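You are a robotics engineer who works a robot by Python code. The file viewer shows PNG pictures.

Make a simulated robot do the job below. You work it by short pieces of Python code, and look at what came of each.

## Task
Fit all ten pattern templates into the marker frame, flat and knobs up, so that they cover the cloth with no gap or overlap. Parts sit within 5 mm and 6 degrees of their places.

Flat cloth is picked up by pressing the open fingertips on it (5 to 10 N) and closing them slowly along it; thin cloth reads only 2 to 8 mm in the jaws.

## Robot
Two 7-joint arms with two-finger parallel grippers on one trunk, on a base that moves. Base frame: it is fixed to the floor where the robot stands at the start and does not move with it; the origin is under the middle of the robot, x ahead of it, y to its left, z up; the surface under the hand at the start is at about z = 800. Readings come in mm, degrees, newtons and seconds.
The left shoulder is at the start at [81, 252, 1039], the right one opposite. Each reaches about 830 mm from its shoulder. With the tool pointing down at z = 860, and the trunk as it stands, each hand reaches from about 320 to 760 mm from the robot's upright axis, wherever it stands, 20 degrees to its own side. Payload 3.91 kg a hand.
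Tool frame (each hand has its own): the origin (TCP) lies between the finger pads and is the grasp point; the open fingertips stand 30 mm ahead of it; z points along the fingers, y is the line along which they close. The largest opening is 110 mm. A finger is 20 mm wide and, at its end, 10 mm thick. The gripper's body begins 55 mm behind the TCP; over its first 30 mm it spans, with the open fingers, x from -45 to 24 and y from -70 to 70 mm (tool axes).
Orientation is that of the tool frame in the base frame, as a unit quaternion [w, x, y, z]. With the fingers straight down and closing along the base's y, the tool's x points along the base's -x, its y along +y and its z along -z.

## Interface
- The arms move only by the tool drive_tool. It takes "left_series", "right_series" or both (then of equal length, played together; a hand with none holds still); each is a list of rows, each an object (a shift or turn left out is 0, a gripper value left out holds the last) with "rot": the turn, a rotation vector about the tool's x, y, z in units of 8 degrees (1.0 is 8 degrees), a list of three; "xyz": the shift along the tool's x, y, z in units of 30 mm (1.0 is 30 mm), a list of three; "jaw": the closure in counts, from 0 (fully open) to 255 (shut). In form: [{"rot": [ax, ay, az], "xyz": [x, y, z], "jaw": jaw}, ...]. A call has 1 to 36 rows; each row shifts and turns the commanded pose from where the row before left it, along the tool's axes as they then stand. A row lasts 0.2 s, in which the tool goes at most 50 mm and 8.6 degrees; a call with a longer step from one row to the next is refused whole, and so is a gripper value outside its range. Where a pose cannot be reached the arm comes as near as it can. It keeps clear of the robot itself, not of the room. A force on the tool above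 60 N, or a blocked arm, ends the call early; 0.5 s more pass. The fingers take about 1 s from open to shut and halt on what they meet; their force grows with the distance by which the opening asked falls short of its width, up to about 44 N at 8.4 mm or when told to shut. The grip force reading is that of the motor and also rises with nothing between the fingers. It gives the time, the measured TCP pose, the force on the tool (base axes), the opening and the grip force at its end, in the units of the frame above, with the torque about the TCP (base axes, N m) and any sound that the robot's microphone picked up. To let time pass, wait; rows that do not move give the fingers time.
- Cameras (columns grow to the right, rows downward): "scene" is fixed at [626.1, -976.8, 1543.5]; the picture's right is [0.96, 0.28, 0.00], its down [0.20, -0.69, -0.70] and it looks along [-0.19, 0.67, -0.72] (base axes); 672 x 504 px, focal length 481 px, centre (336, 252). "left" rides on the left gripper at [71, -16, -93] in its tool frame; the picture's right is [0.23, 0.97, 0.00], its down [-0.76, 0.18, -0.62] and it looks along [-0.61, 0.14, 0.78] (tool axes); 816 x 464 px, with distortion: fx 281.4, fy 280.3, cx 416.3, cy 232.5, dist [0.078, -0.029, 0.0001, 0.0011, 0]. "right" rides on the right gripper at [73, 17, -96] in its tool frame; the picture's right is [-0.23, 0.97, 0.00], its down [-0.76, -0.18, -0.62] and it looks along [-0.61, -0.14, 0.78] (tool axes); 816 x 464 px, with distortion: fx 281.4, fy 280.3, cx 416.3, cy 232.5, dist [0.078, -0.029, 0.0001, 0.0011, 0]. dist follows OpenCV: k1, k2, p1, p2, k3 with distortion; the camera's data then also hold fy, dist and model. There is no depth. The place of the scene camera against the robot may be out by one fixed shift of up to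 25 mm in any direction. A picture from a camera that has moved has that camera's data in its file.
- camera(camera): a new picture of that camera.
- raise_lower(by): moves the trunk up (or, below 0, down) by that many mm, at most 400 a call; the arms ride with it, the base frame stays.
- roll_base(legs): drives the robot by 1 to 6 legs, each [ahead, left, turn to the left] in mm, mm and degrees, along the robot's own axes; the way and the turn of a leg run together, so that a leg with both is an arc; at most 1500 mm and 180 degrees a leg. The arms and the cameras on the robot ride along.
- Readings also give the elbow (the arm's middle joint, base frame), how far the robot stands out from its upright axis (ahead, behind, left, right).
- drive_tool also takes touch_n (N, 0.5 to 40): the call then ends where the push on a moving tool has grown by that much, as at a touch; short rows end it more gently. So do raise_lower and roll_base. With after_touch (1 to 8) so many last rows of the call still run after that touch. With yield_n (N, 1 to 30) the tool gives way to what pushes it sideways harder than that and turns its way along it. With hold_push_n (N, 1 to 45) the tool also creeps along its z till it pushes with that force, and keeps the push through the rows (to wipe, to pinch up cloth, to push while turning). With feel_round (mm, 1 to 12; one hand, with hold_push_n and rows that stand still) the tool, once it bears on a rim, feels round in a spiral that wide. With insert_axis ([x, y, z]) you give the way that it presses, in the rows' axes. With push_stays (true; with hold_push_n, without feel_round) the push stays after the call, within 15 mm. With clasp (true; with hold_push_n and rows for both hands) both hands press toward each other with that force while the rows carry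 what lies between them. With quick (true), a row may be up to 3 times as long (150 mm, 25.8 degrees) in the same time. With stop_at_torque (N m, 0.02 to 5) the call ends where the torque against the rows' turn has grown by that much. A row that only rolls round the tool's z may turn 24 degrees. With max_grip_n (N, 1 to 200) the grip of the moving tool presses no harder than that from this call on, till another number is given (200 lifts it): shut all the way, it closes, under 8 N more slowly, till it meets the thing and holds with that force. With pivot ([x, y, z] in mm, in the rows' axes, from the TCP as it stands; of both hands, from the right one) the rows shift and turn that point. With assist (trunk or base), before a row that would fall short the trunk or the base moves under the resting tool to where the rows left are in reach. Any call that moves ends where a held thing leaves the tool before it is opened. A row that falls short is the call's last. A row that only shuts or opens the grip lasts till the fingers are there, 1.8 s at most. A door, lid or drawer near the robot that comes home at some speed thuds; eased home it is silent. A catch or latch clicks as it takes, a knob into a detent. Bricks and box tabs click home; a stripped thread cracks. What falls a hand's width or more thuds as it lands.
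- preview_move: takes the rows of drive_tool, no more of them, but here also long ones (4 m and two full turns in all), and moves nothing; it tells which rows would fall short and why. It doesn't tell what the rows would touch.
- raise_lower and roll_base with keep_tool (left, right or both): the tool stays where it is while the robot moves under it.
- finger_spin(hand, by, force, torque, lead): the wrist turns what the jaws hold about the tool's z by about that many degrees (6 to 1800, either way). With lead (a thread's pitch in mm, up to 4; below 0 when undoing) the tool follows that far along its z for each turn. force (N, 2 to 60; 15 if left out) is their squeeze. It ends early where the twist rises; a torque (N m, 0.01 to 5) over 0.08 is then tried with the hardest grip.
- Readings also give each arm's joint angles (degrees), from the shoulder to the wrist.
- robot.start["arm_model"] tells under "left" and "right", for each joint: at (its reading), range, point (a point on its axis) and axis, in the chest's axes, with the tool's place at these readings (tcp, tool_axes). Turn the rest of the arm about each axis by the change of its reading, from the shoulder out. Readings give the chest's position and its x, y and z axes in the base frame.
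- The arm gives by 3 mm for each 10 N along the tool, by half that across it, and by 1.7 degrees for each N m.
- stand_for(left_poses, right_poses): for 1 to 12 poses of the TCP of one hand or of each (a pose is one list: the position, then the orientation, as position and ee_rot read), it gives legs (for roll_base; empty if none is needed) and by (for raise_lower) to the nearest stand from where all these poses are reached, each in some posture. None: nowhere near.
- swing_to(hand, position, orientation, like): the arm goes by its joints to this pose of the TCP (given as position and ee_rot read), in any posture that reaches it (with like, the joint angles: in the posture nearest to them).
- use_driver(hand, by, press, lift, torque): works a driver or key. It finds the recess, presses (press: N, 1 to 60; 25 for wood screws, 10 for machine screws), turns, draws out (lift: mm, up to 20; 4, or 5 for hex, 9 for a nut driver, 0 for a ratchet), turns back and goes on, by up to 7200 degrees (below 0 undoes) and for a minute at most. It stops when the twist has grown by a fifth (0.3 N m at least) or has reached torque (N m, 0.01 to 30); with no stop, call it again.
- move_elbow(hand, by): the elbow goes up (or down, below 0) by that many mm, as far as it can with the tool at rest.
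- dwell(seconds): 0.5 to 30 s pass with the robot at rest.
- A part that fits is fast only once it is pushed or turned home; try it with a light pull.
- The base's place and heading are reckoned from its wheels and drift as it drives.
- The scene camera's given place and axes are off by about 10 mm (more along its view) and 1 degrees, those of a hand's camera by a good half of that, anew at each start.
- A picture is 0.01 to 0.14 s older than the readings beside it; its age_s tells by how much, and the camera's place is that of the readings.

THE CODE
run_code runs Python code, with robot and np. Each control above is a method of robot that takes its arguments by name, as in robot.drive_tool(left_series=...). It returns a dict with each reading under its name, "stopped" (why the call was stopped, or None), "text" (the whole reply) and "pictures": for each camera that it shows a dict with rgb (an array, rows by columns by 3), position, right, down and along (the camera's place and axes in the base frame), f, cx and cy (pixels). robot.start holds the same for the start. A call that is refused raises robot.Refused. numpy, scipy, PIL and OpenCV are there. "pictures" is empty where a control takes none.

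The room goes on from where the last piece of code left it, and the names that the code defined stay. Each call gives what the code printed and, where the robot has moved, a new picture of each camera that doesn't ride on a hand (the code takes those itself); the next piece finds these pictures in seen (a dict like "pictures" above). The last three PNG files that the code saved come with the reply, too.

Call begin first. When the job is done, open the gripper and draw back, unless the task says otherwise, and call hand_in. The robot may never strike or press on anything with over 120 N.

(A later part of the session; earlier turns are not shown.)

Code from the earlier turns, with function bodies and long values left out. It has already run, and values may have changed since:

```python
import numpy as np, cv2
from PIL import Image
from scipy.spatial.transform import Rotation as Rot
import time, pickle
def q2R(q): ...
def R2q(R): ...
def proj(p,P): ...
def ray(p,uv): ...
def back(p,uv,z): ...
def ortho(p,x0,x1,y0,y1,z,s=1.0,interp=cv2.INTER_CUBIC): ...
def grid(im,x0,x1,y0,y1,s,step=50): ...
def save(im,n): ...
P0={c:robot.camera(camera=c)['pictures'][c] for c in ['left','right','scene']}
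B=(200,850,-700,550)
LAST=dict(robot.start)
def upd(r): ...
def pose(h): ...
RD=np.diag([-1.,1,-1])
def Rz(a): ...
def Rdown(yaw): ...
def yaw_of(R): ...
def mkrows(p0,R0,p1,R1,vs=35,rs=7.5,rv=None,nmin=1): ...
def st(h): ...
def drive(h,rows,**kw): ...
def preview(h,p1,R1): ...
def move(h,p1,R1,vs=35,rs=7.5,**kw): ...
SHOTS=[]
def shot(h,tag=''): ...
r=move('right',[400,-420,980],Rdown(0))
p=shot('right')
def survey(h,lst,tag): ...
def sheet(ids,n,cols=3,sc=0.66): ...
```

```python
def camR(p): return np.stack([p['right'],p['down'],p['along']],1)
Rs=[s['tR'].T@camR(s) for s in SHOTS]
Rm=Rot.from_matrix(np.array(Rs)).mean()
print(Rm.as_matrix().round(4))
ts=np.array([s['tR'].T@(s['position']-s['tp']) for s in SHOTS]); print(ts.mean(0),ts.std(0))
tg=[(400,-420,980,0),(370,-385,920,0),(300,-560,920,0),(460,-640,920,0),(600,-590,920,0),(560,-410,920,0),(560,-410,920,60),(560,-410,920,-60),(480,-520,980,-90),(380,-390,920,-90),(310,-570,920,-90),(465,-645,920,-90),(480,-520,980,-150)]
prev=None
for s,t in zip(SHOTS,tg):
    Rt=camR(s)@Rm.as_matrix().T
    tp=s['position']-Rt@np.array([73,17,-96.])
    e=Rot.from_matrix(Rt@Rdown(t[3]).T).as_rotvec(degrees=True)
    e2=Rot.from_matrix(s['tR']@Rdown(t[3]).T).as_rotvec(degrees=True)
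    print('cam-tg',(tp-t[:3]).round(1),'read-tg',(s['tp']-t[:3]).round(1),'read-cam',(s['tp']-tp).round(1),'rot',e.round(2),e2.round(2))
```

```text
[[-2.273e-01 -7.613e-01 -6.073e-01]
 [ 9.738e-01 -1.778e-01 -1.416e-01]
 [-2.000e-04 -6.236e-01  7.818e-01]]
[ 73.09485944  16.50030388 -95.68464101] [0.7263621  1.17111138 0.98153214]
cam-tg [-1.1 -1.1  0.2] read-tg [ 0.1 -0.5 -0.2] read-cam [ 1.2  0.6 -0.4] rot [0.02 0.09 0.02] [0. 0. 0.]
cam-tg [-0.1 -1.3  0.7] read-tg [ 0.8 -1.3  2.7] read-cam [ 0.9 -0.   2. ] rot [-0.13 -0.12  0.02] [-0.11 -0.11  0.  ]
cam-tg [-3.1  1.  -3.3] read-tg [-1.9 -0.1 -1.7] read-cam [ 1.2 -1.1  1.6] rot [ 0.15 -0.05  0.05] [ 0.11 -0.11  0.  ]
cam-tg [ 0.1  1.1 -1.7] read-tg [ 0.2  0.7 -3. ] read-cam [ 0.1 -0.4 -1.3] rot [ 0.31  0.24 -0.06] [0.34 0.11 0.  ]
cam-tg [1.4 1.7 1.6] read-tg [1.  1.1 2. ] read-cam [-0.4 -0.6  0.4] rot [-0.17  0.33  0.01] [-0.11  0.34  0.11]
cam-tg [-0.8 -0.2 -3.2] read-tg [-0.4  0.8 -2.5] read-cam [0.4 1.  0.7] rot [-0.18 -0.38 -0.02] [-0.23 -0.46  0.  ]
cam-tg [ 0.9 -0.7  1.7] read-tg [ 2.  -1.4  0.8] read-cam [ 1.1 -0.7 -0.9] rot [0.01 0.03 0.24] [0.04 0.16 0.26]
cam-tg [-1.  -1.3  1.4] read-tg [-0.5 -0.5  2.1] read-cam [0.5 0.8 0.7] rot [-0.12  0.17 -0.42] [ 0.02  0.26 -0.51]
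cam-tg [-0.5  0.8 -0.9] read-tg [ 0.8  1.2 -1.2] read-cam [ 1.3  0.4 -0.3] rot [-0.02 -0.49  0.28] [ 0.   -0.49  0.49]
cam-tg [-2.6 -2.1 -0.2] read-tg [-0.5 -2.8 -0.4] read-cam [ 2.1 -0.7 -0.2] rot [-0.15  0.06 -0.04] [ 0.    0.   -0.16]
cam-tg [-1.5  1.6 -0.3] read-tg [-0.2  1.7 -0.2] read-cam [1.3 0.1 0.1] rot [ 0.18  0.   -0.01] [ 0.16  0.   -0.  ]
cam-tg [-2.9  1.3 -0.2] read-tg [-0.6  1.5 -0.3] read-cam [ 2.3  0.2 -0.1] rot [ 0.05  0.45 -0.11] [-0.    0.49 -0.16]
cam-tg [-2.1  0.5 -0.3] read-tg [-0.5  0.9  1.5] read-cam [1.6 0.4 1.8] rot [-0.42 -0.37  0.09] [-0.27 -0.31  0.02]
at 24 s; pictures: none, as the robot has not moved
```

```python
CMD={h:pose(h) for h in ['left','right']}
CMD['right']=(np.array([479.,-519.3,980.5]),Rdown(-150))
CMD['left']=(CMD['left'][0],Rdown(0))
def apply_rows(h,rows):
    p,R=CMD[h]
    for r in rows:
        p=p+R@(np.array(r.get('xyz',[0,0,0]))*30); R=R@Rot.from_rotvec(np.array(r.get('rot',[0,0,0]))*8,degrees=True).as_matrix()
    CMD[h]=(p,R)
def drive(h,rows,**kw):
    r=upd(robot.drive_tool(**{h+'_series':rows},**kw))
    if r['stopped']: 
        print('STOP',r['stopped']); CMD[h]=pose(h)
    else: apply_rows(h,rows)
    return r
def preview(h,p1,R1):
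    p0,R0=CMD[h]
    return robot.preview_move(**{h+'_series':mkrows(p0,R0,np.array(p1,float),R1,vs=60,rs=12)})['text']
def move(h,p1,R1,vs=35,rs=7.5,**kw):
    p0,R0=CMD[h]; rows=mkrows(p0,R0,np.array(p1,float),R1,vs,rs)
    for i in range(0,len(rows),36):
        r=drive(h,rows[i:i+36],**kw)
        if r['stopped']: break
    return r
def shot(h,tag=''):
    r=upd(robot.camera(camera=h)); p=dict(r['pictures'][h]); p['hand']=h;p['tag']=tag
    if h!='scene':
        p['tp'],p['tR']=pose(h); p['gap']=LAST[h+'_finger_gap']; p['cp'],p['cR']=CMD[h]; p['q']=np.array(LAST[h+'_joint angles']); p['chest']=(LAST['chest position'],LAST['chest axes'])
    SHOTS.append(p); return p
def survey(h,lst,tag):
    for (x,y,z,a) in lst:
        t=preview(h,[x,y,z],Rdown(a))
        if 'every row is in reach' not in t: print((x,y,z,a),'SKIP',t[:300]); continue
        move(h,[x,y,z],Rdown(a)); p=shot(h,tag)
        print(len(SHOTS)-1,(x,y,z,a),'rd-cmd',(p['tp']-p['cp']).round(1),Rot.from_matrix(p['tR']@p['cR'].T).as_rotvec(degrees=True).round(2),'q',p['q'].round().astype(int).tolist())
n0=len(SHOTS)
survey('left',[(490,-60,1000,0),(480,-80,1000,60),(500,-60,1000,-60),(600,-170,930,0),(690,-90,920,0),(720,100,920,0),(720,100,920,60),(600,60,930,0),(420,90,930,0),(540,220,930,0),(540,220,930,60),(540,200,930,-70),(520,385,920,0),(520,385,920,-80),(520,330,980,90)],'L1')
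sheet(range(n0,len(SHOTS)),'a.png')
```

```text
13 (490, -60, 1000, 0) rd-cmd [ 0.2 -0.9  0.2] [0.11 0.   0.11] q [138, 1, -82, 78, 102, -101, 79]
14 (480, -80, 1000, 60) rd-cmd [-0.5  0.3  0.2] [0.04 0.16 0.26] q [142, -2, -86, 76, 107, -98, 140]
15 (500, -60, 1000, -60) rd-cmd [-0.5  0.9  0.6] [-0.14  0.21  0.16] q [136, 0, -80, 75, 100, -103, 17]
(600, -170, 930, 0) SKIP left hand would fall short: row 3, 4, 5 (row 3: the arm would meet the robot's body; short by 29.0 mm and 11.0 degrees; no clear posture reaches the last pose from here; it does with the base 71.0 mm ahead and -71.0 to the left; it does with the tool turned by [-21.0, -21.0, 0.0] degrees about the b
(690, -90, 920, 0) SKIP left hand would fall short: row 3, 4, 5 (row 3: the arm would meet the robot's body; short by 21.0 mm and 6.0 degrees; no clear posture reaches the last pose from here; it does with the base 200.0 mm ahead and 0.0 to the left; with assist the robot looks for a place from which the rows are in reach)
(720, 100, 920, 0) SKIP left hand would fall short: row 5 (row 5: the arm is stretched; short by 28.0 mm and 6.0 degrees; no clear posture reaches the last pose from here; it does with the base 100.0 mm ahead and 0.0 to the left; it does with the tool turned by [0.0, -30.0, 0.0] degrees about the base axes; with assist the
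(720, 100, 920, 60) SKIP left hand would fall short: row 10 (row 10: the arm is stretched; short by 30.0 mm and 12.0 degrees; no clear posture reaches the last pose from here; it does with the base 100.0 mm ahead and 0.0 to the left; it does with the tool turned by [-15.0, -26.0, 0.0] degrees about the base axes; with assis
16 (600, 60, 930, 0) rd-cmd [ 0.  -0.8  0.1] [0.11 0.11 0.34] q [129, 13, -85, 70, 93, -98, 58]
17 (420, 90, 930, 0) rd-cmd [-1.5 -0.4  1.2] [0.11 0.   0.34] q [128, 30, -82, 118, 98, -97, 89]
18 (540, 220, 930, 0) rd-cmd [ 0.6 -1.5  1.8] [0.11 0.   0.34] q [126, 42, -81, 97, 93, -101, 56]
19 (540, 220, 930, 60) rd-cmd [-1.2 -0.8  1. ] [0.04 0.16 0.26] q [127, 42, -82, 98, 94, -100, 116]
20 (540, 200, 930, -70) rd-cmd [-0.3  0.6  0.8] [0.  0.  0.2] q [125, 39, -80, 97, 93, -101, -12]
21 (520, 385, 920, 0) rd-cmd [-0.9 -1.4  1.7] [-0.11  0.    0.23] q [121, 63, -76, 99, 91, -102, 36]
22 (520, 385, 920, -80) rd-cmd [-1.8  0.9  1.6] [-0.09  0.07  0.14] q [120, 63, -74, 98, 90, -103, -44]
23 (520, 330, 980, 90) rd-cmd [-2.   0.4 -0.2] [-0.08 -0.24  0.16] q [130, 56, -78, 99, 97, -107, 134]
at 53 s; pictures: scene, a.png
```

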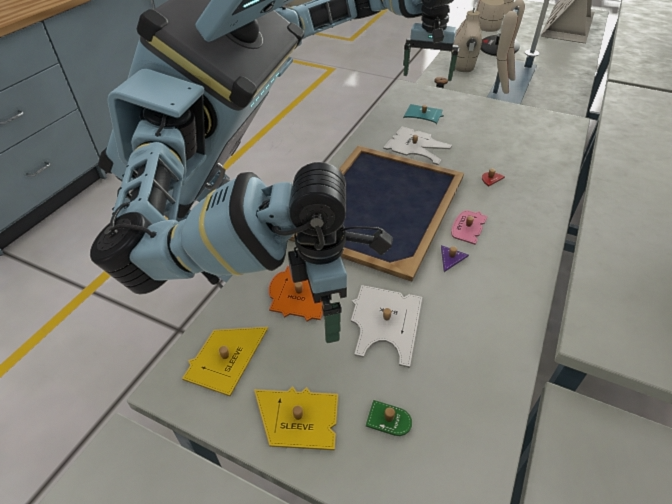

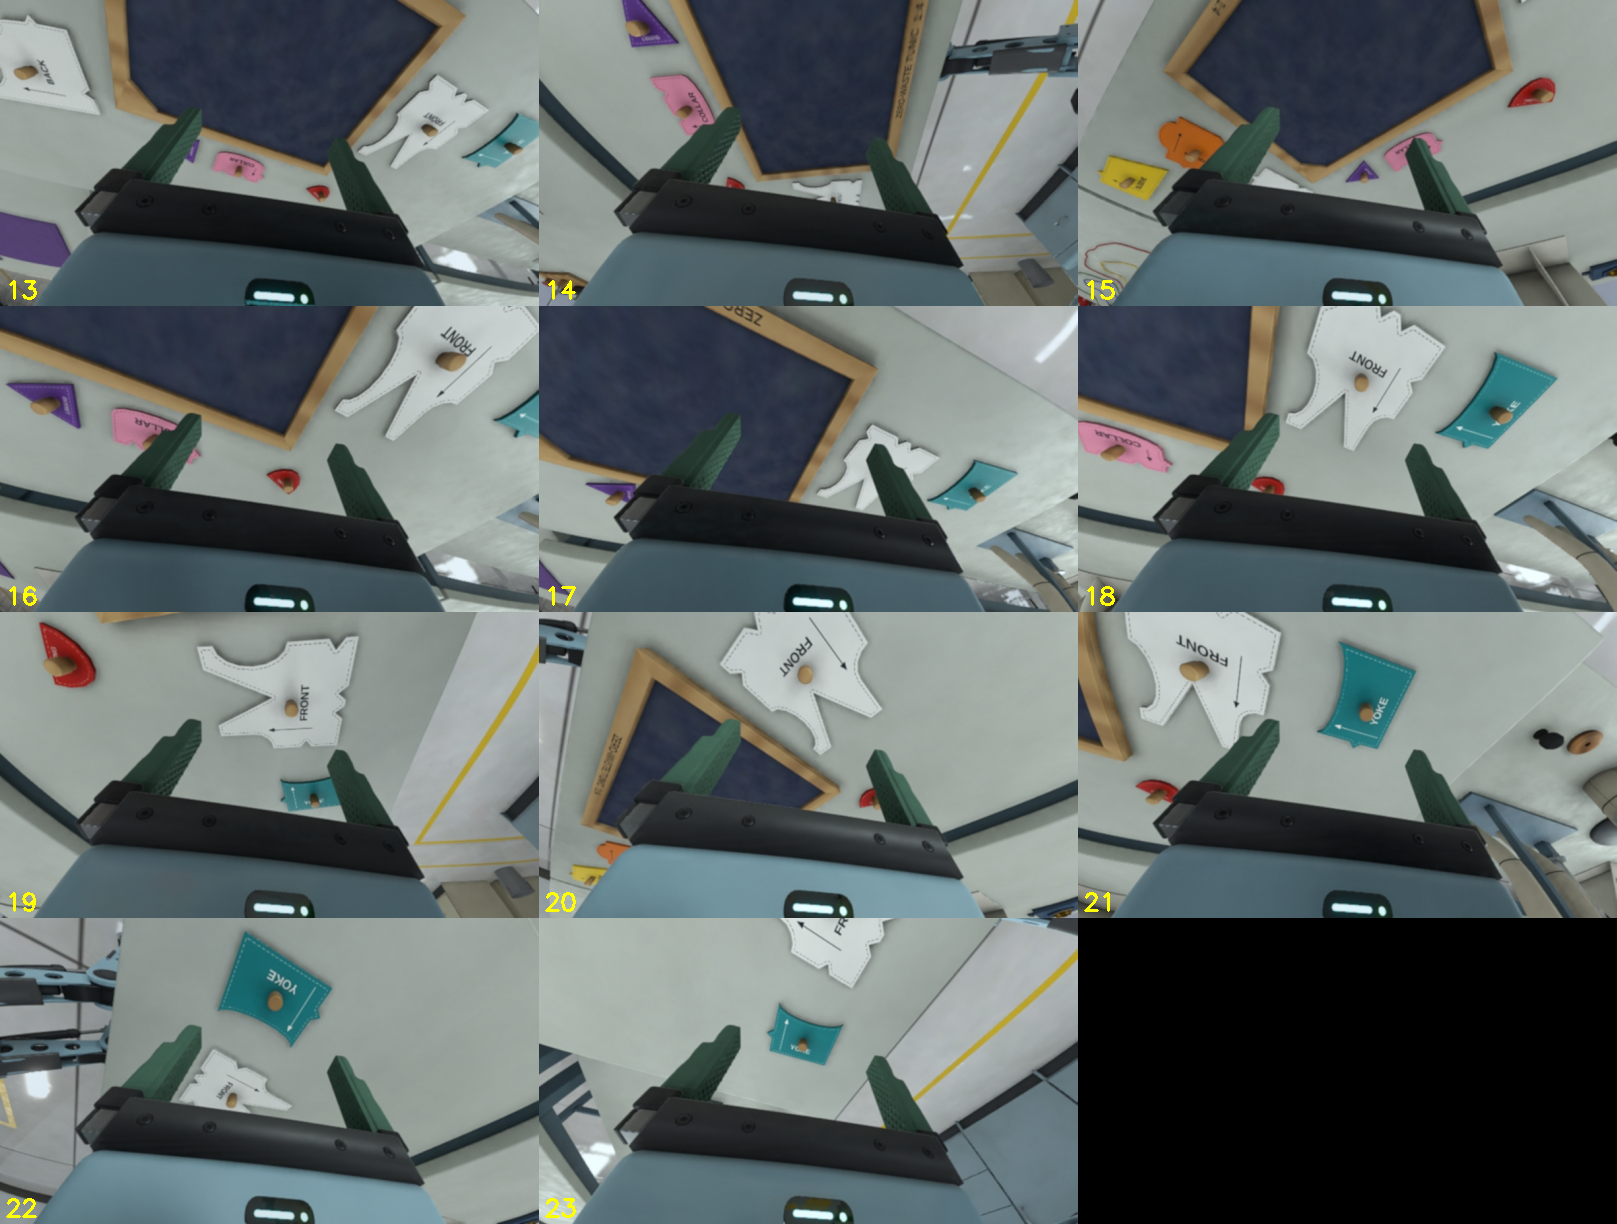

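```python
n0=len(SHOTS)
survey('right',[(480,-300,980,-60),(480,-200,980,60),(470,-80,1000,90),(470,-80,1000,0),(560,-220,920,0),(650,-210,920,0),(650,-210,920,60),(660,-100,920,0),(640,-100,920,70),(590,40,930,0),(590,40,930,60),(420,60,930,90),(420,60,930,0),(370,-200,930,0),(370,-200,930,-90),(450,-120,1000,-90)],'R2')
sheet(range(n0,len(SHOTS)),'a.png')
print(robot.stand_for(left_poses=[[735,110,840]+R2q(Rdown(0)),[735,110,900]+R2q(Rdown(0))])['text'])
print(robot.stand_for(right_poses=[[695,-90,840]+R2q(Rdown(0)),[695,-90,900]+R2q(Rdown(0))])['text'])
```

```text
24 (480, -300, 980, -60) rd-cmd [ 0.3 -1.8 -0.2] [-0.11 -0.2   0.25] q [127, 57, -74, 109, 98, -108, 113]
25 (480, -200, 980, 60) rd-cmd [ 1.  -2.5 -0.1] [-0.04 -0.16  0.  ] q [129, 44, -78, 109, 100, -104, 6]
26 (470, -80, 1000, 90) rd-cmd [ 1.4 -1.3 -2.9] [-0.57 -0.08  0.16] q [136, 26, -82, 102, 104, -101, -12]
27 (470, -80, 1000, 0) rd-cmd [ 0.9 -2.1 -0.9] [-0.46 -0.11  0.11] q [142, 26, -89, 102, 108, -96, 77]
28 (560, -220, 920, 0) rd-cmd [ 0.5 -2.2 -1.8] [-0.46 -0.11  0.23] q [132, 40, -93, 93, 97, -93, 52]
29 (650, -210, 920, 0) rd-cmd [-0.3 -2.6 -0.6] [-0.46 -0.    0.23] q [132, 26, -93, 64, 97, -94, 37]
30 (650, -210, 920, 60) rd-cmd [ 0.5 -2.4  0.3] [ 0.02 -0.26  0.26] q [132, 27, -92, 64, 96, -95, -23]
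31 (660, -100, 920, 0) rd-cmd [ 1.1 -0.8  0.4] [-0.46 -0.23  0.23] q [133, 10, -93, 51, 97, -94, 41]
32 (640, -100, 920, 70) rd-cmd [ 0.8 -1.7  0.9] [-0.09 -0.07  0.21] q [133, 14, -91, 60, 96, -95, -24]
33 (590, 40, 930, 0) rd-cmd [ 2.  -1.9 -0.7] [-0.11 -0.23 -0.23] q [133, -2, -91, 56, 98, -94, 59]
34 (590, 40, 930, 60) rd-cmd [ 0.  -1.8  0.1] [-0.1  -0.06  0.16] q [133, -2, -90, 57, 98, -95, -1]
35 (420, 60, 930, 90) rd-cmd [ 0.7 -3.  -1.6] [-0.24 -0.41  0.16] q [133, 5, -86, 98, 100, -93, 4]
36 (420, 60, 930, 0) rd-cmd [ 0.6 -2.9 -1.9] [-0.11 -0.34  0.11] q [137, 5, -92, 98, 103, -88, 92]
37 (370, -200, 930, 0) rd-cmd [-1.7 -4.2  0.1] [ 0.11 -0.34  0.23] q [137, 54, -88, 135, 104, -93, 81]
38 (370, -200, 930, -90) rd-cmd [ 1.6 -1.6 -0.4] [-0.24 -0.41  0.  ] q [144, 53, -96, 134, 106, -89, 170]
39 (450, -120, 1000, -90) rd-cmd [ 1.3 -2.  -0.9] [-0.49 -0.16  0.16] q [148, 34, -92, 109, 112, -94, 166]
legs: [[150.0, -75.0, 0.0]]
by: 0.0
legs: [[150.0, 0.0, 0.0]]
by: 0.0
at 88 s; pictures: scene, a.png
```

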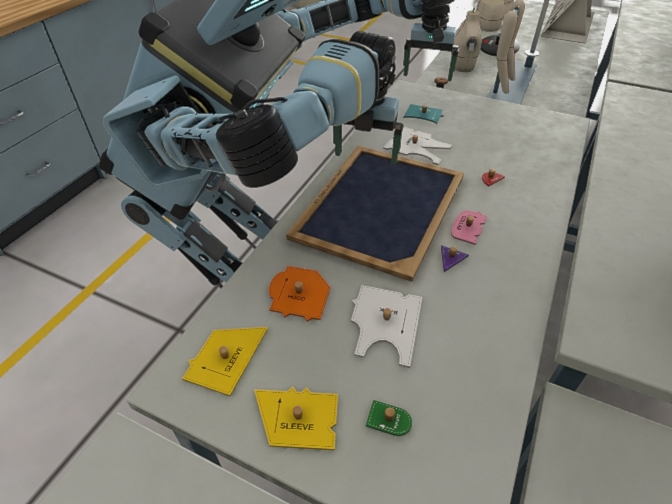

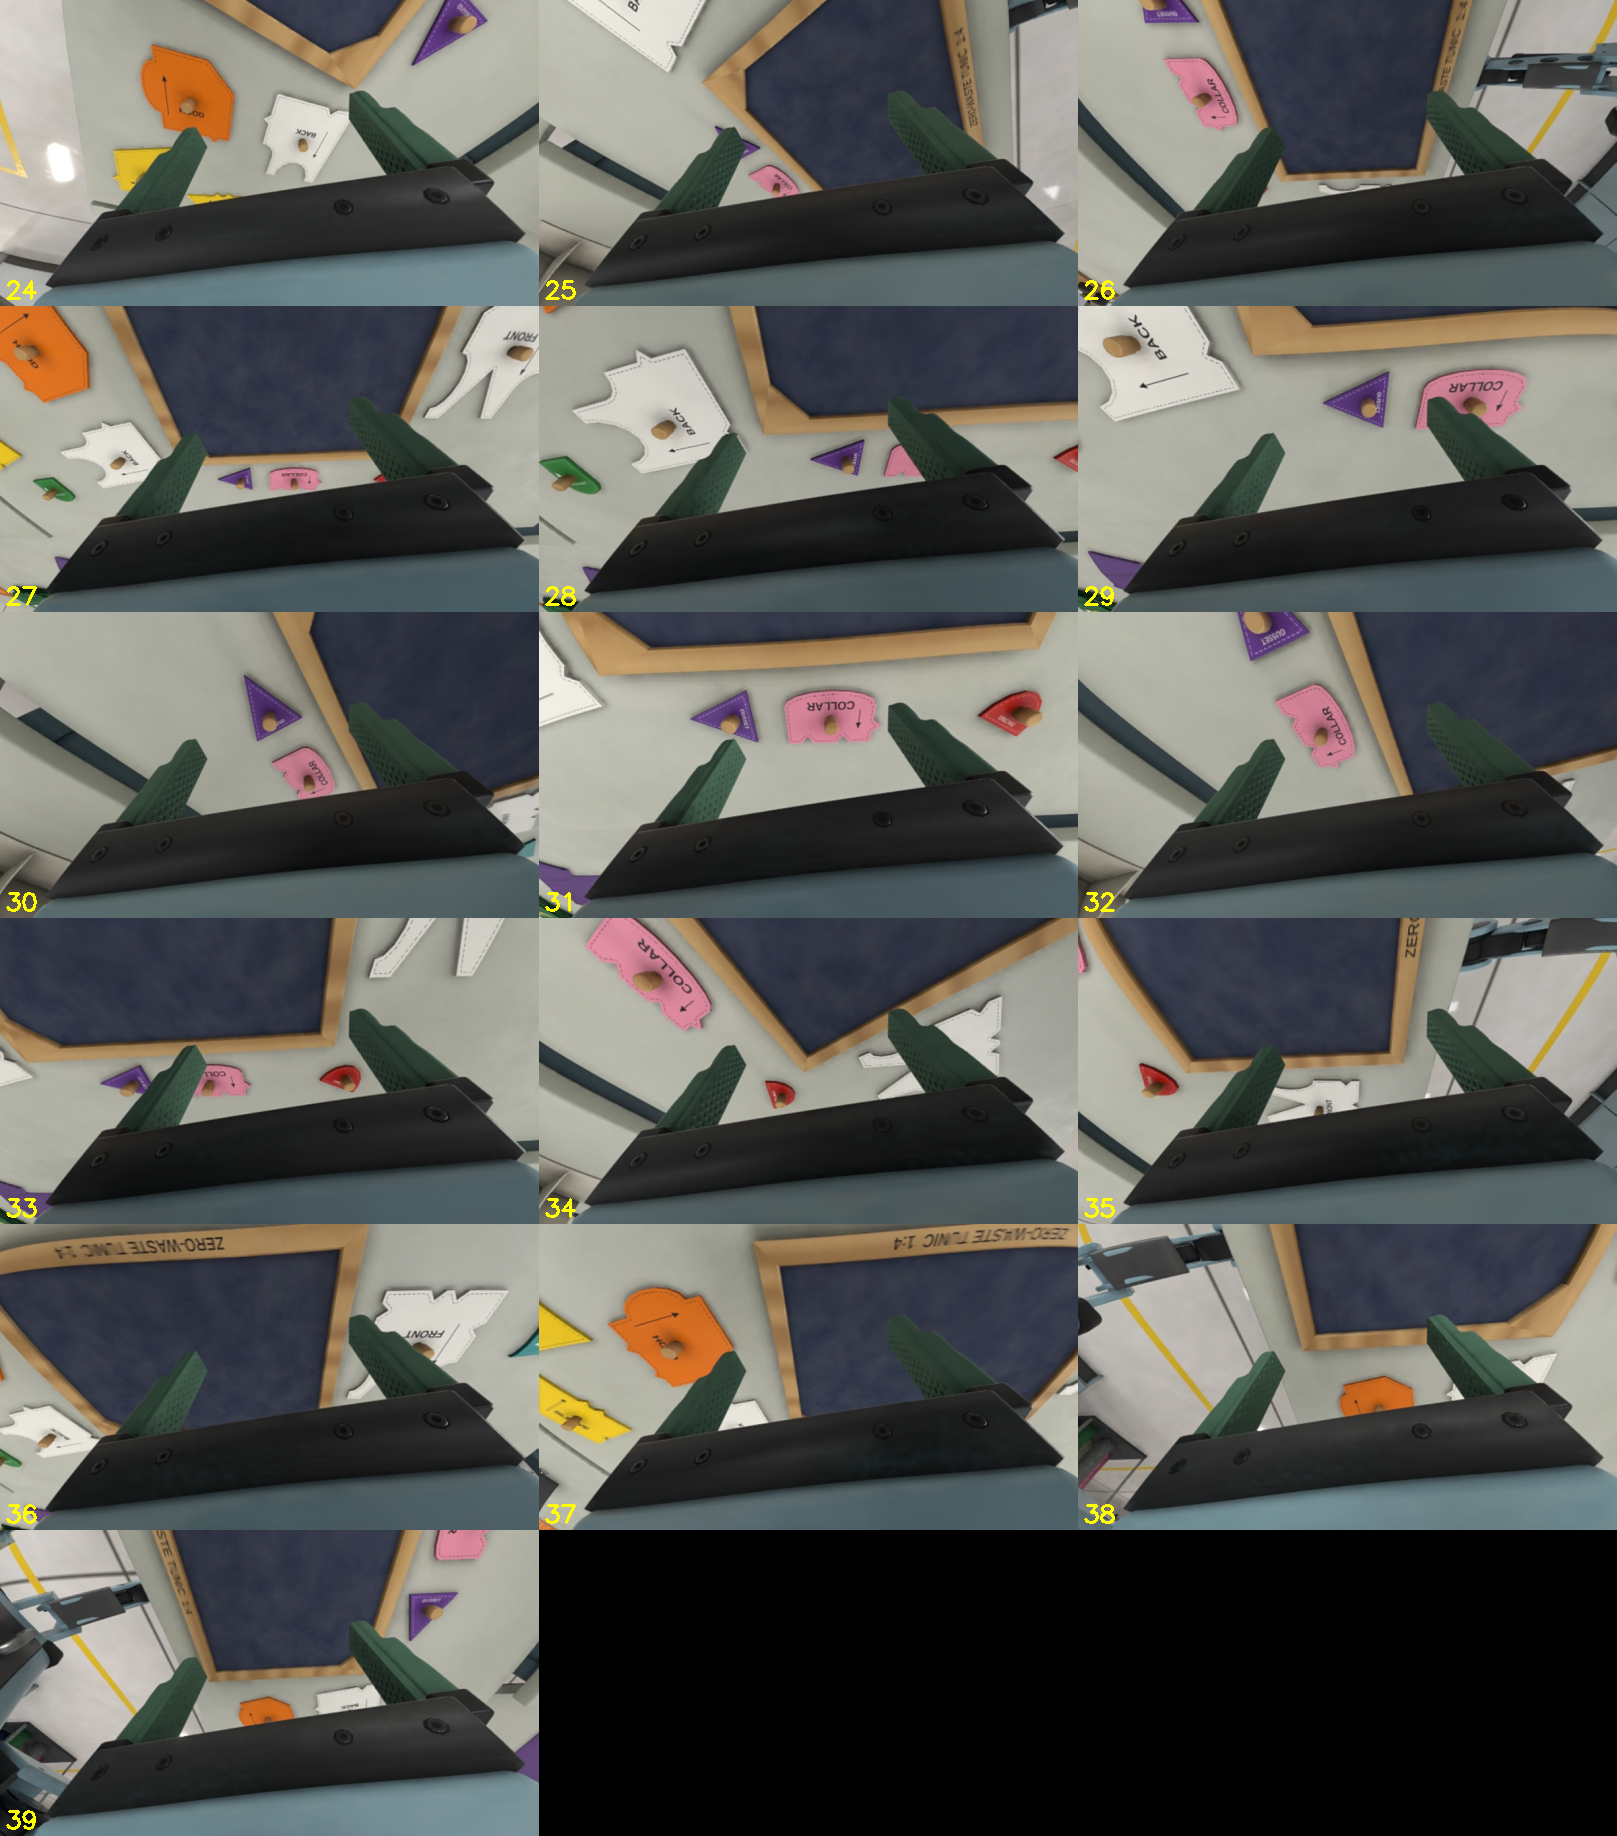

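```python
pickle.dump(SHOTS,open('shots.pkl','wb'))
PC={'hood':(378,-385),'back':(565,-400),'sl1':(297,-570),'sl2':(465,-645),'pocket':(610,-603),'gusset':(668,-205),'collar':(695,-90),'facing':(735,110),'front':(530,215),'yoke':(528,385)}
def tile(ims,cols):
    ims=list(ims)
    while len(ims)%cols: ims.append(np.zeros_like(ims[0]))
    return np.vstack([np.hstack(ims[i:i+cols]) for i in range(0,len(ims),cols)])
def oc(i,c,r,z,s,lab=True):
    p=SHOTS[i] if isinstance(i,(int,np.integer)) else i
    im=ortho(p,c[0]-r,c[0]+r,c[1]-r,c[1]+r,z,s)
    if lab and isinstance(i,(int,np.integer)): cv2.putText(im,str(i),(4,16),0,0.6,(255,0,0),2)
    return im
save(tile([oc(1,PC['hood'],100,803,2.7),oc(5,PC['back'],100,803,2.7),oc(2,PC['sl1'],100,803,2.7),oc(11,PC['sl2'],100,803,2.7),oc(19,PC['front'],100,803,2.7),oc(22,PC['yoke'],100,803,2.7)],3),'a.png')
save(tile([oc(4,PC['pocket'],66,803,4),oc(30,PC['gusset'],66,803,4),oc(31,PC['collar'],66,803,4),oc(31,PC['facing'],66,803,4),oc(19,PC['facing'],66,803,4),oc(35,PC['facing'],66,803,4)],3),'b.png')
save(cv2.resize(SHOTS[29]['rgb'][:232],None,fx=2,fy=2,interpolation=cv2.INTER_CUBIC),'c.png')
import os; print(os.cpu_count())
```

```text
2
at 88 s; pictures: a.png, b.png, c.png
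```

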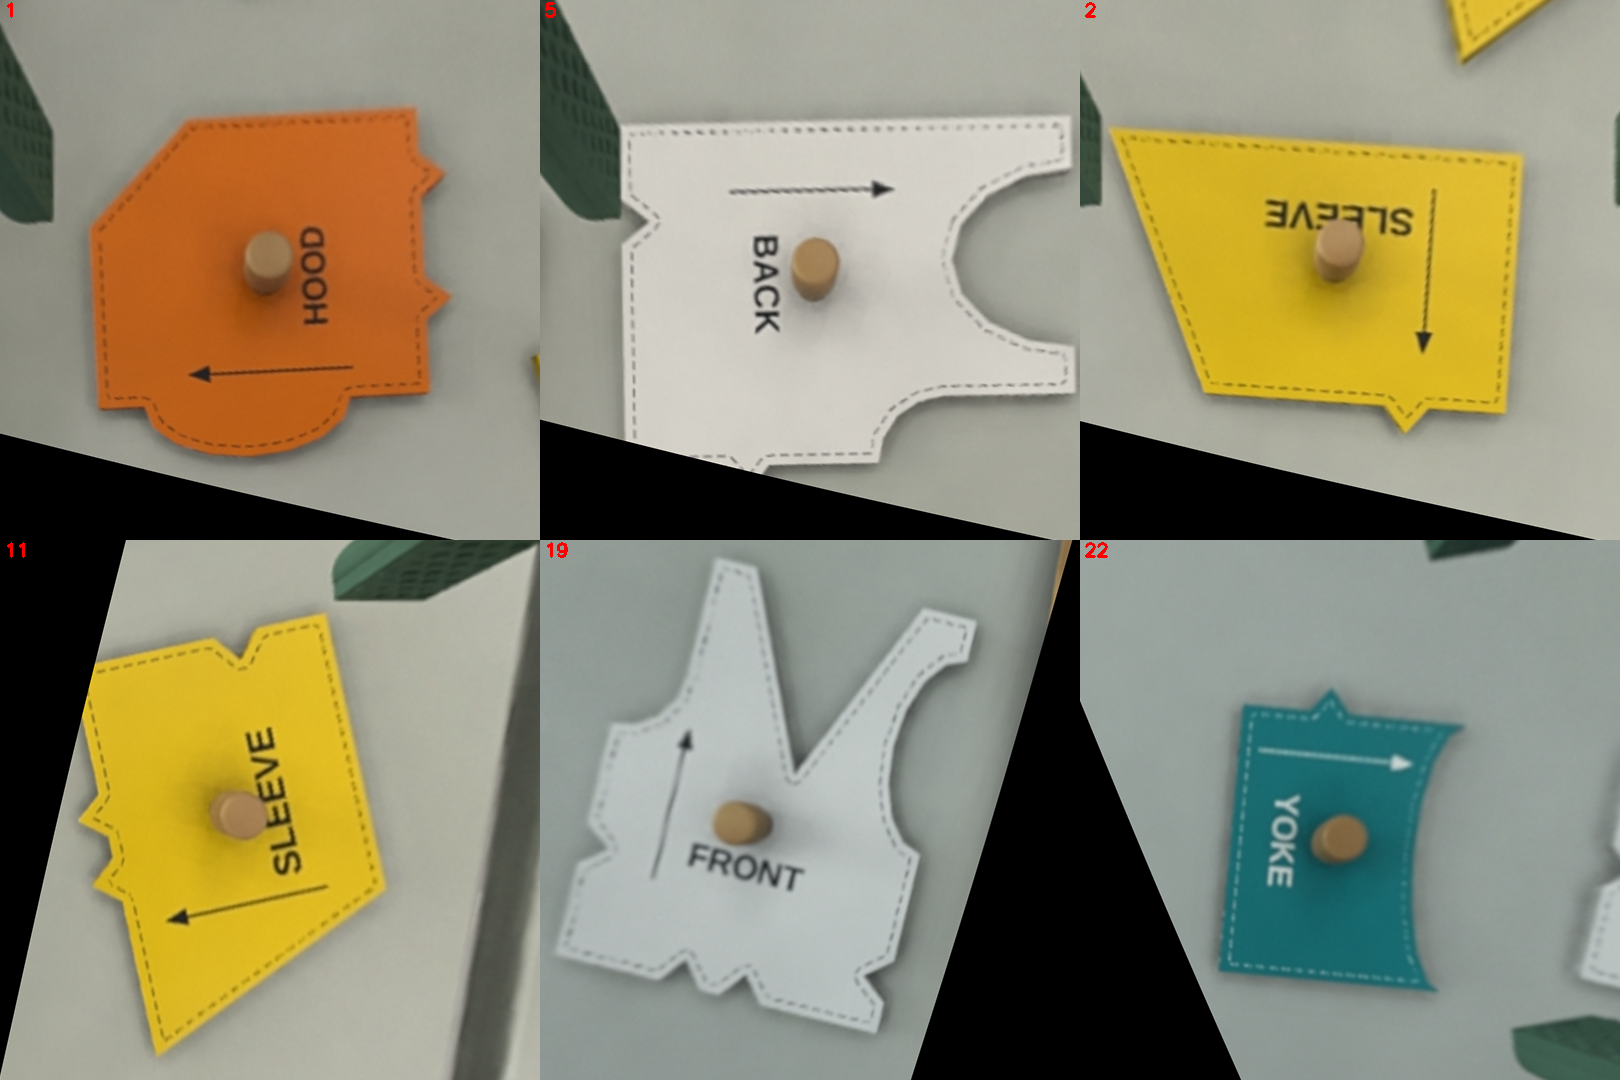

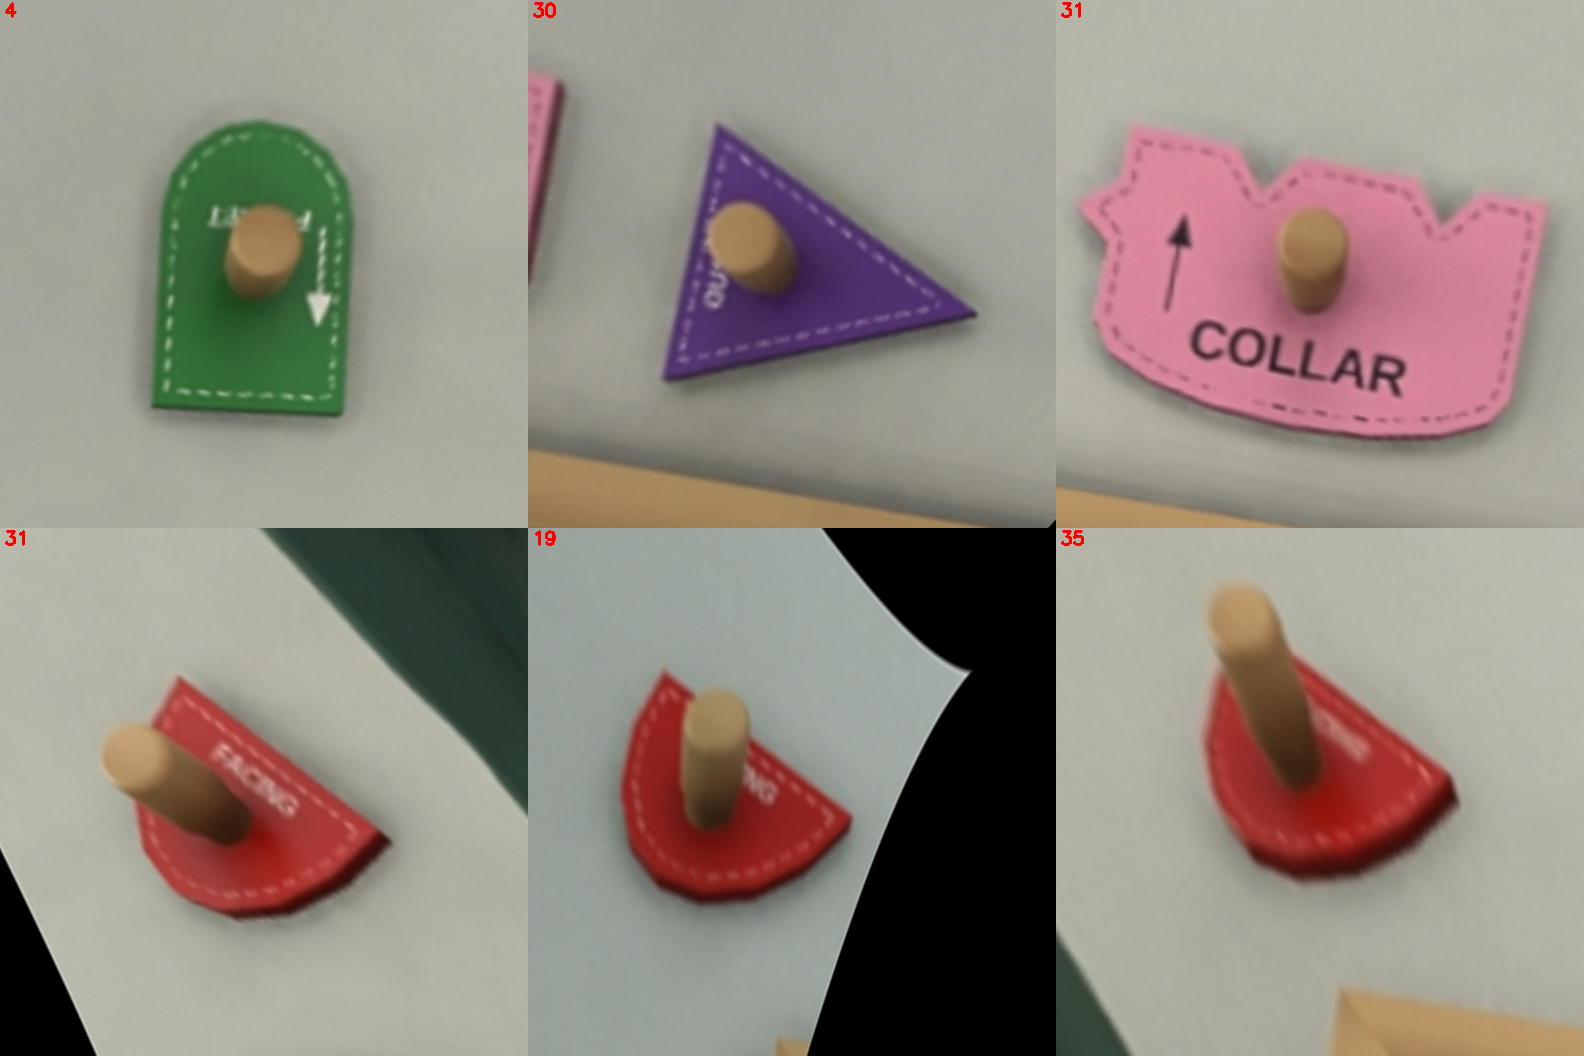

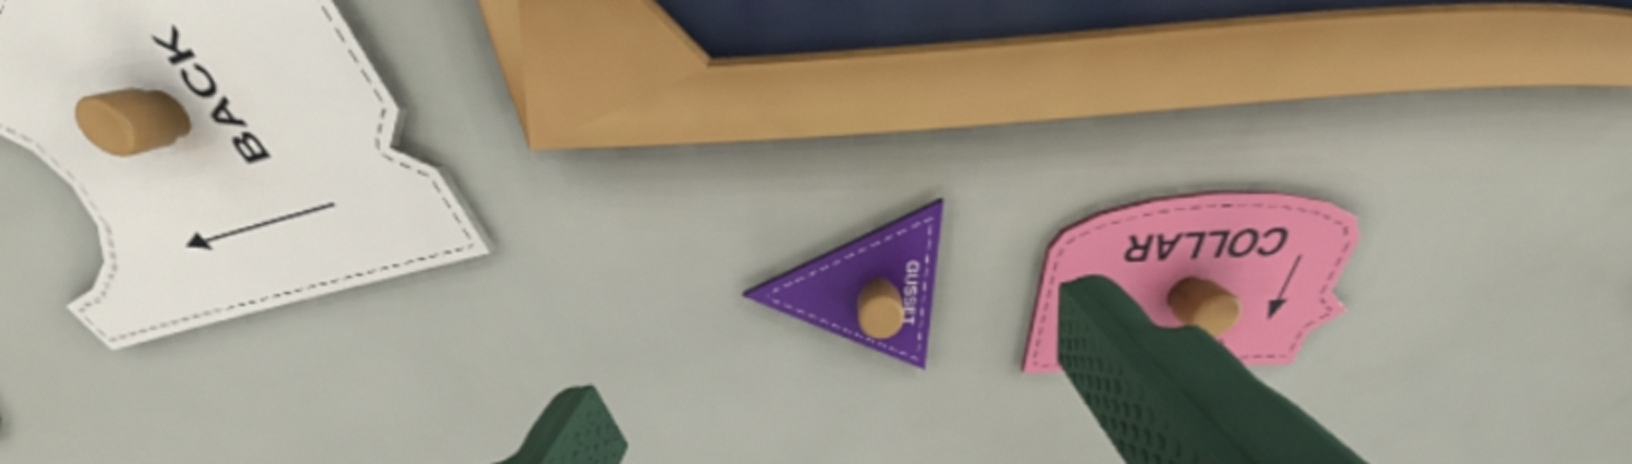

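```python
from scipy.optimize import least_squares
import scipy.sparse as sp
from scipy.ndimage import map_coordinates, gaussian_filter1d
def px2w(pts,c,off,s,half):
    pts=np.array(pts,float)-off
    return np.stack([c[0]+(half-pts[:,1])/s,c[1]+(half-pts[:,0])/s],1)
def ccw(V):
    a=np.sum(V[:,0]*np.roll(V[:,1],-1)-V[:,1]*np.roll(V[:,0],-1))
    return V if a>0 else V[::-1].copy()
raw={
'hood':(1,(0,0),[(90,232),(189,121),(416,108),(419,158),(445,174),(421,194),(426,279),(451,297),(428,316),(431,391),(351,396),(345,416),(330,433),(305,447),(275,455),(245,457),(215,454),(185,443),(163,428),(147,405),(99,408)]),
'back':(5,(540,0),[(1071,116),(1072,168),(1035,174),(1003,188),(977,208),(958,233),(953,260),(960,288),(980,312),(1008,331),(1040,343),(1074,347),(1075,393),(945,395),(918,400),(897,416),(884,438),(880,462),(768,465),(752,488),(733,466),(626,468),(623,246),(648,221),(622,201),(621,126)]),
'sl1':(2,(1080,0),[(1110,127),(1524,155),(1505,414),(1425,409),(1406,434),(1386,406),(1205,393)]),
'sl2':(11,(0,540),[(70,668),(213,638),(241,659),(256,629),(326,613),(387,888),(158,1056),(123,902),(92,886),(114,863),(107,833),(78,820),(98,793)]),
'front':(19,(540,540),[(714,557),(757,567),(795,768),(923,607),(977,621),(968,660),(945,665),(922,685),(903,713),(892,747),(889,785),(893,818),(905,843),(920,853),(895,963),(864,976),(884,1001),(877,1033),(761,1005),(749,975),(722,994),(699,990),(686,959),(660,980),(556,953),(577,864),(606,851),(587,826),(611,723),(636,722),(660,713),(678,696),(687,672)]),
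'yoke':(22,(1080,540),[(1243,704),(1314,711),(1332,688),(1348,714),(1465,726),(1447,742),(1432,768),(1421,800),(1414,835),(1411,870),(1412,905),(1416,940),(1425,970),(1439,992),(1219,971)]),
'pocket':(4,(0,0),[(153,404),(162,210),(170,175),(190,146),(222,126),(260,121),(297,129),(328,152),(347,183),(353,220),(343,412)]),
'gusset':(30,(528,0),[(717,123),(976,312),(665,376)]),
'collar':(31,(1056,0),[(1132,124),(1238,146),(1263,188),(1304,157),(1417,179),(1440,221),(1480,190),(1550,203),(1510,405),(1490,422),(1450,432),(1390,435),(1320,429),(1250,415),(1190,396),(1140,371),(1107,346),(1095,322),(1107,248),(1078,205),(1118,184)]),
'facing':(31,(0,528),[(179,675),(379,830),(345,865),(305,895),(268,910),(230,912),(190,898),(160,875),(142,845),(136,800),(142,755),(155,715)])}
V0={};REF={}
for k,(i,off,pts) in raw.items():
    s,half=(4,264) if k in('pocket','gusset','collar','facing') else (2.7,270)
    V0[k]=ccw(px2w(pts,PC[k],np.array(off),s,half)); REF[k]=i
GM={}
m=np.zeros((464,816),np.uint8)
cv2.fillPoly(m,[(np.array([(90,928),(140,860),(300,650),(350,636),(480,466),(520,450),(555,395),(580,383),(597,386),(630,445),(545,626),(1170,525),(1057,360),(1057,285),(1090,272),(1115,280),(1160,323),(1200,325),(1385,481),(1415,482),(1495,550),(1485,585),(1595,710),(1632,790),(1632,928)])/2).astype(np.int32)],1)
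GM['right']=cv2.dilate(m,np.ones((9,9),np.uint8))
m=np.zeros((464,816),np.uint8)
cv2.fillPoly(m,[(np.array([(95,928),(265,700),(228,640),(290,565),(335,510),(375,510),(470,410),(530,370),(570,325),(610,330),(612,395),(520,553),(1050,635),(992,468),(1020,417),(1048,423),(1080,480),(1105,492),(1195,648),(1285,800),(1350,928)])/2).astype(np.int32)],1)
GM['left']=cv2.dilate(m,np.ones((9,9),np.uint8))
def visible(p,P,mask=None,b=3):
    uv=proj(p,P); u=uv[...,0];v=uv[...,1]
    ok=(u>b)&(u<815-b)&(v>b)&(v<463-b)
    mask=GM[p['hand']] if mask is None else mask
    return ok&(mask[np.clip(v,0,463).astype(int),np.clip(u,0,815).astype(int)]==0)
def inpoly(V,X,Y):
    from matplotlib.path import Path
    return Path(V).contains_points(np.stack([X.ravel(),Y.ravel()],1)).reshape(X.shape)
def polymask(V,x0,x1,y0,y1,s):
    m=np.zeros((int(round((x1-x0)*s)),int(round((y1-y0)*s))),np.uint8)
    pts=np.stack([(y1-V[:,1])*s-.5,(x1-V[:,0])*s-.5],1)
    cv2.fillPoly(m,[(pts*16).round().astype(np.int32)],1,shift=4); return m
# nominal hand-eye
XN={}
for h,t in (('right',[73,17,-96.]),('left',[71,-16,-93.])):
    S=[s for s in SHOTS if s['hand']==h]
    XN[h]=(np.mean([s['tR'].T@(s['position']-s['tp']) for s in S],0),Rot.from_matrix(np.array([s['tR'].T@camR(s) for s in S])).mean().as_matrix())
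    print(h,XN[h][0],np.std([s['tR'].T@(s['position']-s['tp']) for s in S],0))
def toolprior(s):
    t,Rc=XN[s['hand']]
    R2=camR(s)@Rc.T
    R=Rot.from_matrix(np.array([R2,s['tR']])).mean().as_matrix()
    return 0.5*(s['tp']+s['position']-R@t),R
# coarse matches
obs=[]
for k,V in V0.items():
    c=V.mean(0); lo=V.min(0)-6; hi=V.max(0)+6; lo=np.floor(lo);hi=np.ceil(hi)
    T=ortho(SHOTS[REF[k]],lo[0],hi[0],lo[1],hi[1],803,1.0).astype(np.float32)
    pm=polymask(V,lo[0],hi[0],lo[1],hi[1],1.0)
    col=np.median(T[pm>0],0); bg=np.median(T[(pm==0)&(T.sum(2)>200)],0)
    T2=cv2.GaussianBlur(np.where(pm[...,None]>0,col,bg).astype(np.float32),(0,0),1)
    mk=cv2.dilate(pm,np.ones((11,11),np.uint8))
    for i,s in enumerate(SHOTS):
        vis=visible(s,np.c_[V,np.full(len(V),803)])
        if vis.mean()<0.9: continue
        if np.linalg.norm(s['position'][:2]-c)>1.3*(s['position'][2]-803): continue
        I=ortho(s,lo[0]-15,hi[0]+15,lo[1]-15,hi[1]+15,803,1.0).astype(np.float32)
        d=(col-bg)/np.linalg.norm(col-bg)
        r=cv2.matchTemplate(I@d,(T2@d).astype(np.float32),cv2.TM_CCOEFF_NORMED,mask=mk.astype(np.float32))
        a,b=np.unravel_index(np.argmax(r),r.shape)
        if r.max()>0.55:
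            w=c+np.array([15-a,15-b]); obs.append((k,i,proj(s,[w[0],w[1],803]),r.max(),15-a,15-b))
print(len(obs)); print([(o[0],o[1],round(float(o[3]),2),int(o[4]),int(o[5])) for o in obs])
```

```text
right [ 73.27079574  17.21581794 -95.59568777] [0.80987803 1.30980177 0.9363159 ]
left [ 70.51212747 -16.37611705 -93.40759758] [0.82771727 0.94988153 0.68595819]
35
[('hood', 1, 0.96, 0, 0), ('hood', 9, 0.86, 2, 7), ('hood', 37, 0.84, -1, -3), ('back', 0, 0.69, 4, -1), ('back', 24, 0.69, 1, 5), ('sl1', 2, 0.95, 0, 0), ('sl2', 3, 0.93, -3, -9), ('sl2', 8, 0.95, -1, -1), ('sl2', 10, 0.61, 1, 1), ('sl2', 11, 0.94, 0, 0), ('sl2', 12, 0.76, 6, 0), ('front', 13, 0.56, 2, -15), ('front', 19, 0.72, 0, 0), ('yoke', 18, 0.79, 10, -6), ('yoke', 21, 0.82, 9, 7), ('yoke', 22, 0.83, 0, 0), ('yoke', 23, 0.84, 4, 15), ('pocket', 4, 0.82, -1, 0), ('gusset', 15, 0.92, -5, 2), ('gusset', 27, 0.89, -8, -1), ('gusset', 28, 0.8, -7, 2), ('gusset', 29, 0.8, -8, 3), ('gusset', 30, 0.78, -1, 0), ('gusset', 31, 0.75, -5, 1), ('collar', 13, 0.92, 8, 2), ('collar', 26, 0.93, 10, -4), ('collar', 27, 0.95, -3, -2), ('collar', 31, 0.97, -1, 0), ('collar', 32, 0.97, 3, -3), ('facing', 13, 0.92, 5, -10), ('facing', 15, 0.87, -3, -15), ('facing', 16, 0.9, 7, -6), ('facing', 31, 0.87, -3, -3), ('facing', 33, 0.87, -4, -3), ('facing', 34, 0.86, 4, -6)]
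at 88 s; pictures: none, as the robot has not moved
```

```python
def rv2R(v): return Rot.from_rotvec(np.asarray(v,float),degrees=True).as_matrix()
def mkcam(s,tp,tR,X):
    # X: 6 hand-eye correction (t in tool axes, rot in tool axes) + f scale
    t,Rc=XN[s['hand']]
    R=tR@rv2R(X[3:6])@Rc
    fs=1+(X[6] if len(X)>6 else 0)
    return dict(rgb=s['rgb'],hand=s['hand'],position=tp+tR@(t+X[:3]),right=R[:,0],down=R[:,1],along=R[:,2],f=s['f']*fs,fy=s['fy']*fs,cx=s['cx'],cy=s['cy'],dist=s['dist'],tp=tp,tR=tR)
TP=[toolprior(s) for s in SHOTS]
names=list(V0)
def res(x):
    X={'right':x[:6],'left':x[6:12]};z=x[12];C=x[13:].reshape(-1,2)
    r=[]
    for k,i,uv,*_ in obs:
        s=SHOTS[i];c=mkcam(s,*TP[i],X[s['hand']])
        r+=list((back(c,uv,z)[0,:2]-C[names.index(k)])/1.2)
    r+=list(x[:12]/np.array([4,4,4,.7,.7,.7]*2))
    return np.array(r)
x0=np.r_[np.zeros(12),803,np.array([V0[k].mean(0) for k in names]).ravel()]
o=least_squares(res,x0,loss='soft_l1')
print(o.x[:13].round(2)); print((o.fun[:-12]*1.2).round(1))
HX={'right':np.r_[o.x[:6],0],'left':np.r_[o.x[6:12],0]}; ZT=o.x[12]
CAMS=[mkcam(s,*TP[i],HX[s['hand']]) for i,s in enumerate(SHOTS)]
V1={k:back(CAMS[REF[k]],proj(SHOTS[REF[k]],np.c_[V0[k],np.full(len(V0[k]),803)]),ZT)[:,:2] for k in names}
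B=(290,700,-310,170)
save(grid(ortho(CAMS[27],*B,ZT+5,2),*B,2),'a.png')
acc=[]
for i in [25,26,27,28,31,33,35,36,37,38,39]:
    im=ortho(CAMS[i],*B,ZT+5,2.5).astype(np.float32)
    c=dict(CAMS[i]); c['rgb']=(1-GM['right']).astype(np.uint8); mk=ortho(c,*B,ZT+5,2.5,cv2.INTER_NEAREST)
    im[mk==0]=np.nan; acc.append(im)
save(grid(np.nan_to_num(np.nanmedian(acc,0)).astype(np.uint8),*B,2.5),'b.png')
```

```text
[-5.5500e+00  3.5000e-01  5.2300e+00 -5.1000e-01 -2.0000e-01 -2.9000e-01
  1.0090e+01  6.2000e-01 -5.8400e+00 -2.3000e-01  2.3000e-01 -2.4000e-01
  7.9956e+02]
[ 0.2  0.3  0.1 -1.1 -0.3  0.6  1.2  0.9 -1.2 -0.9 -0.  -0.  -1.2 -0.8
  0.3 -0.4  0.9  1.5  0.1 -0.1 -0.3  0.2  0.4  1.2 -0.4 -1.2  0.3 -3.7
  0.3  1.  -0.1  0.2 -0.5  0.2  0.  -0.  -0.5  2.3 -0.5 -1.6 -1.  -0.
 -0.2 -0.2  1.2  0.   2.2  0.1  1.   1.   0.2 -0.6 -0.5 -1.1  0.4 -0.1
 -1.3  0.9  0.2 -1.6 -0.4  0.2  1.4 -0.5 -0.5  0.7 -0.3  0.8  0.  -0.1]
at 88 s; pictures: a.png, b.png
```

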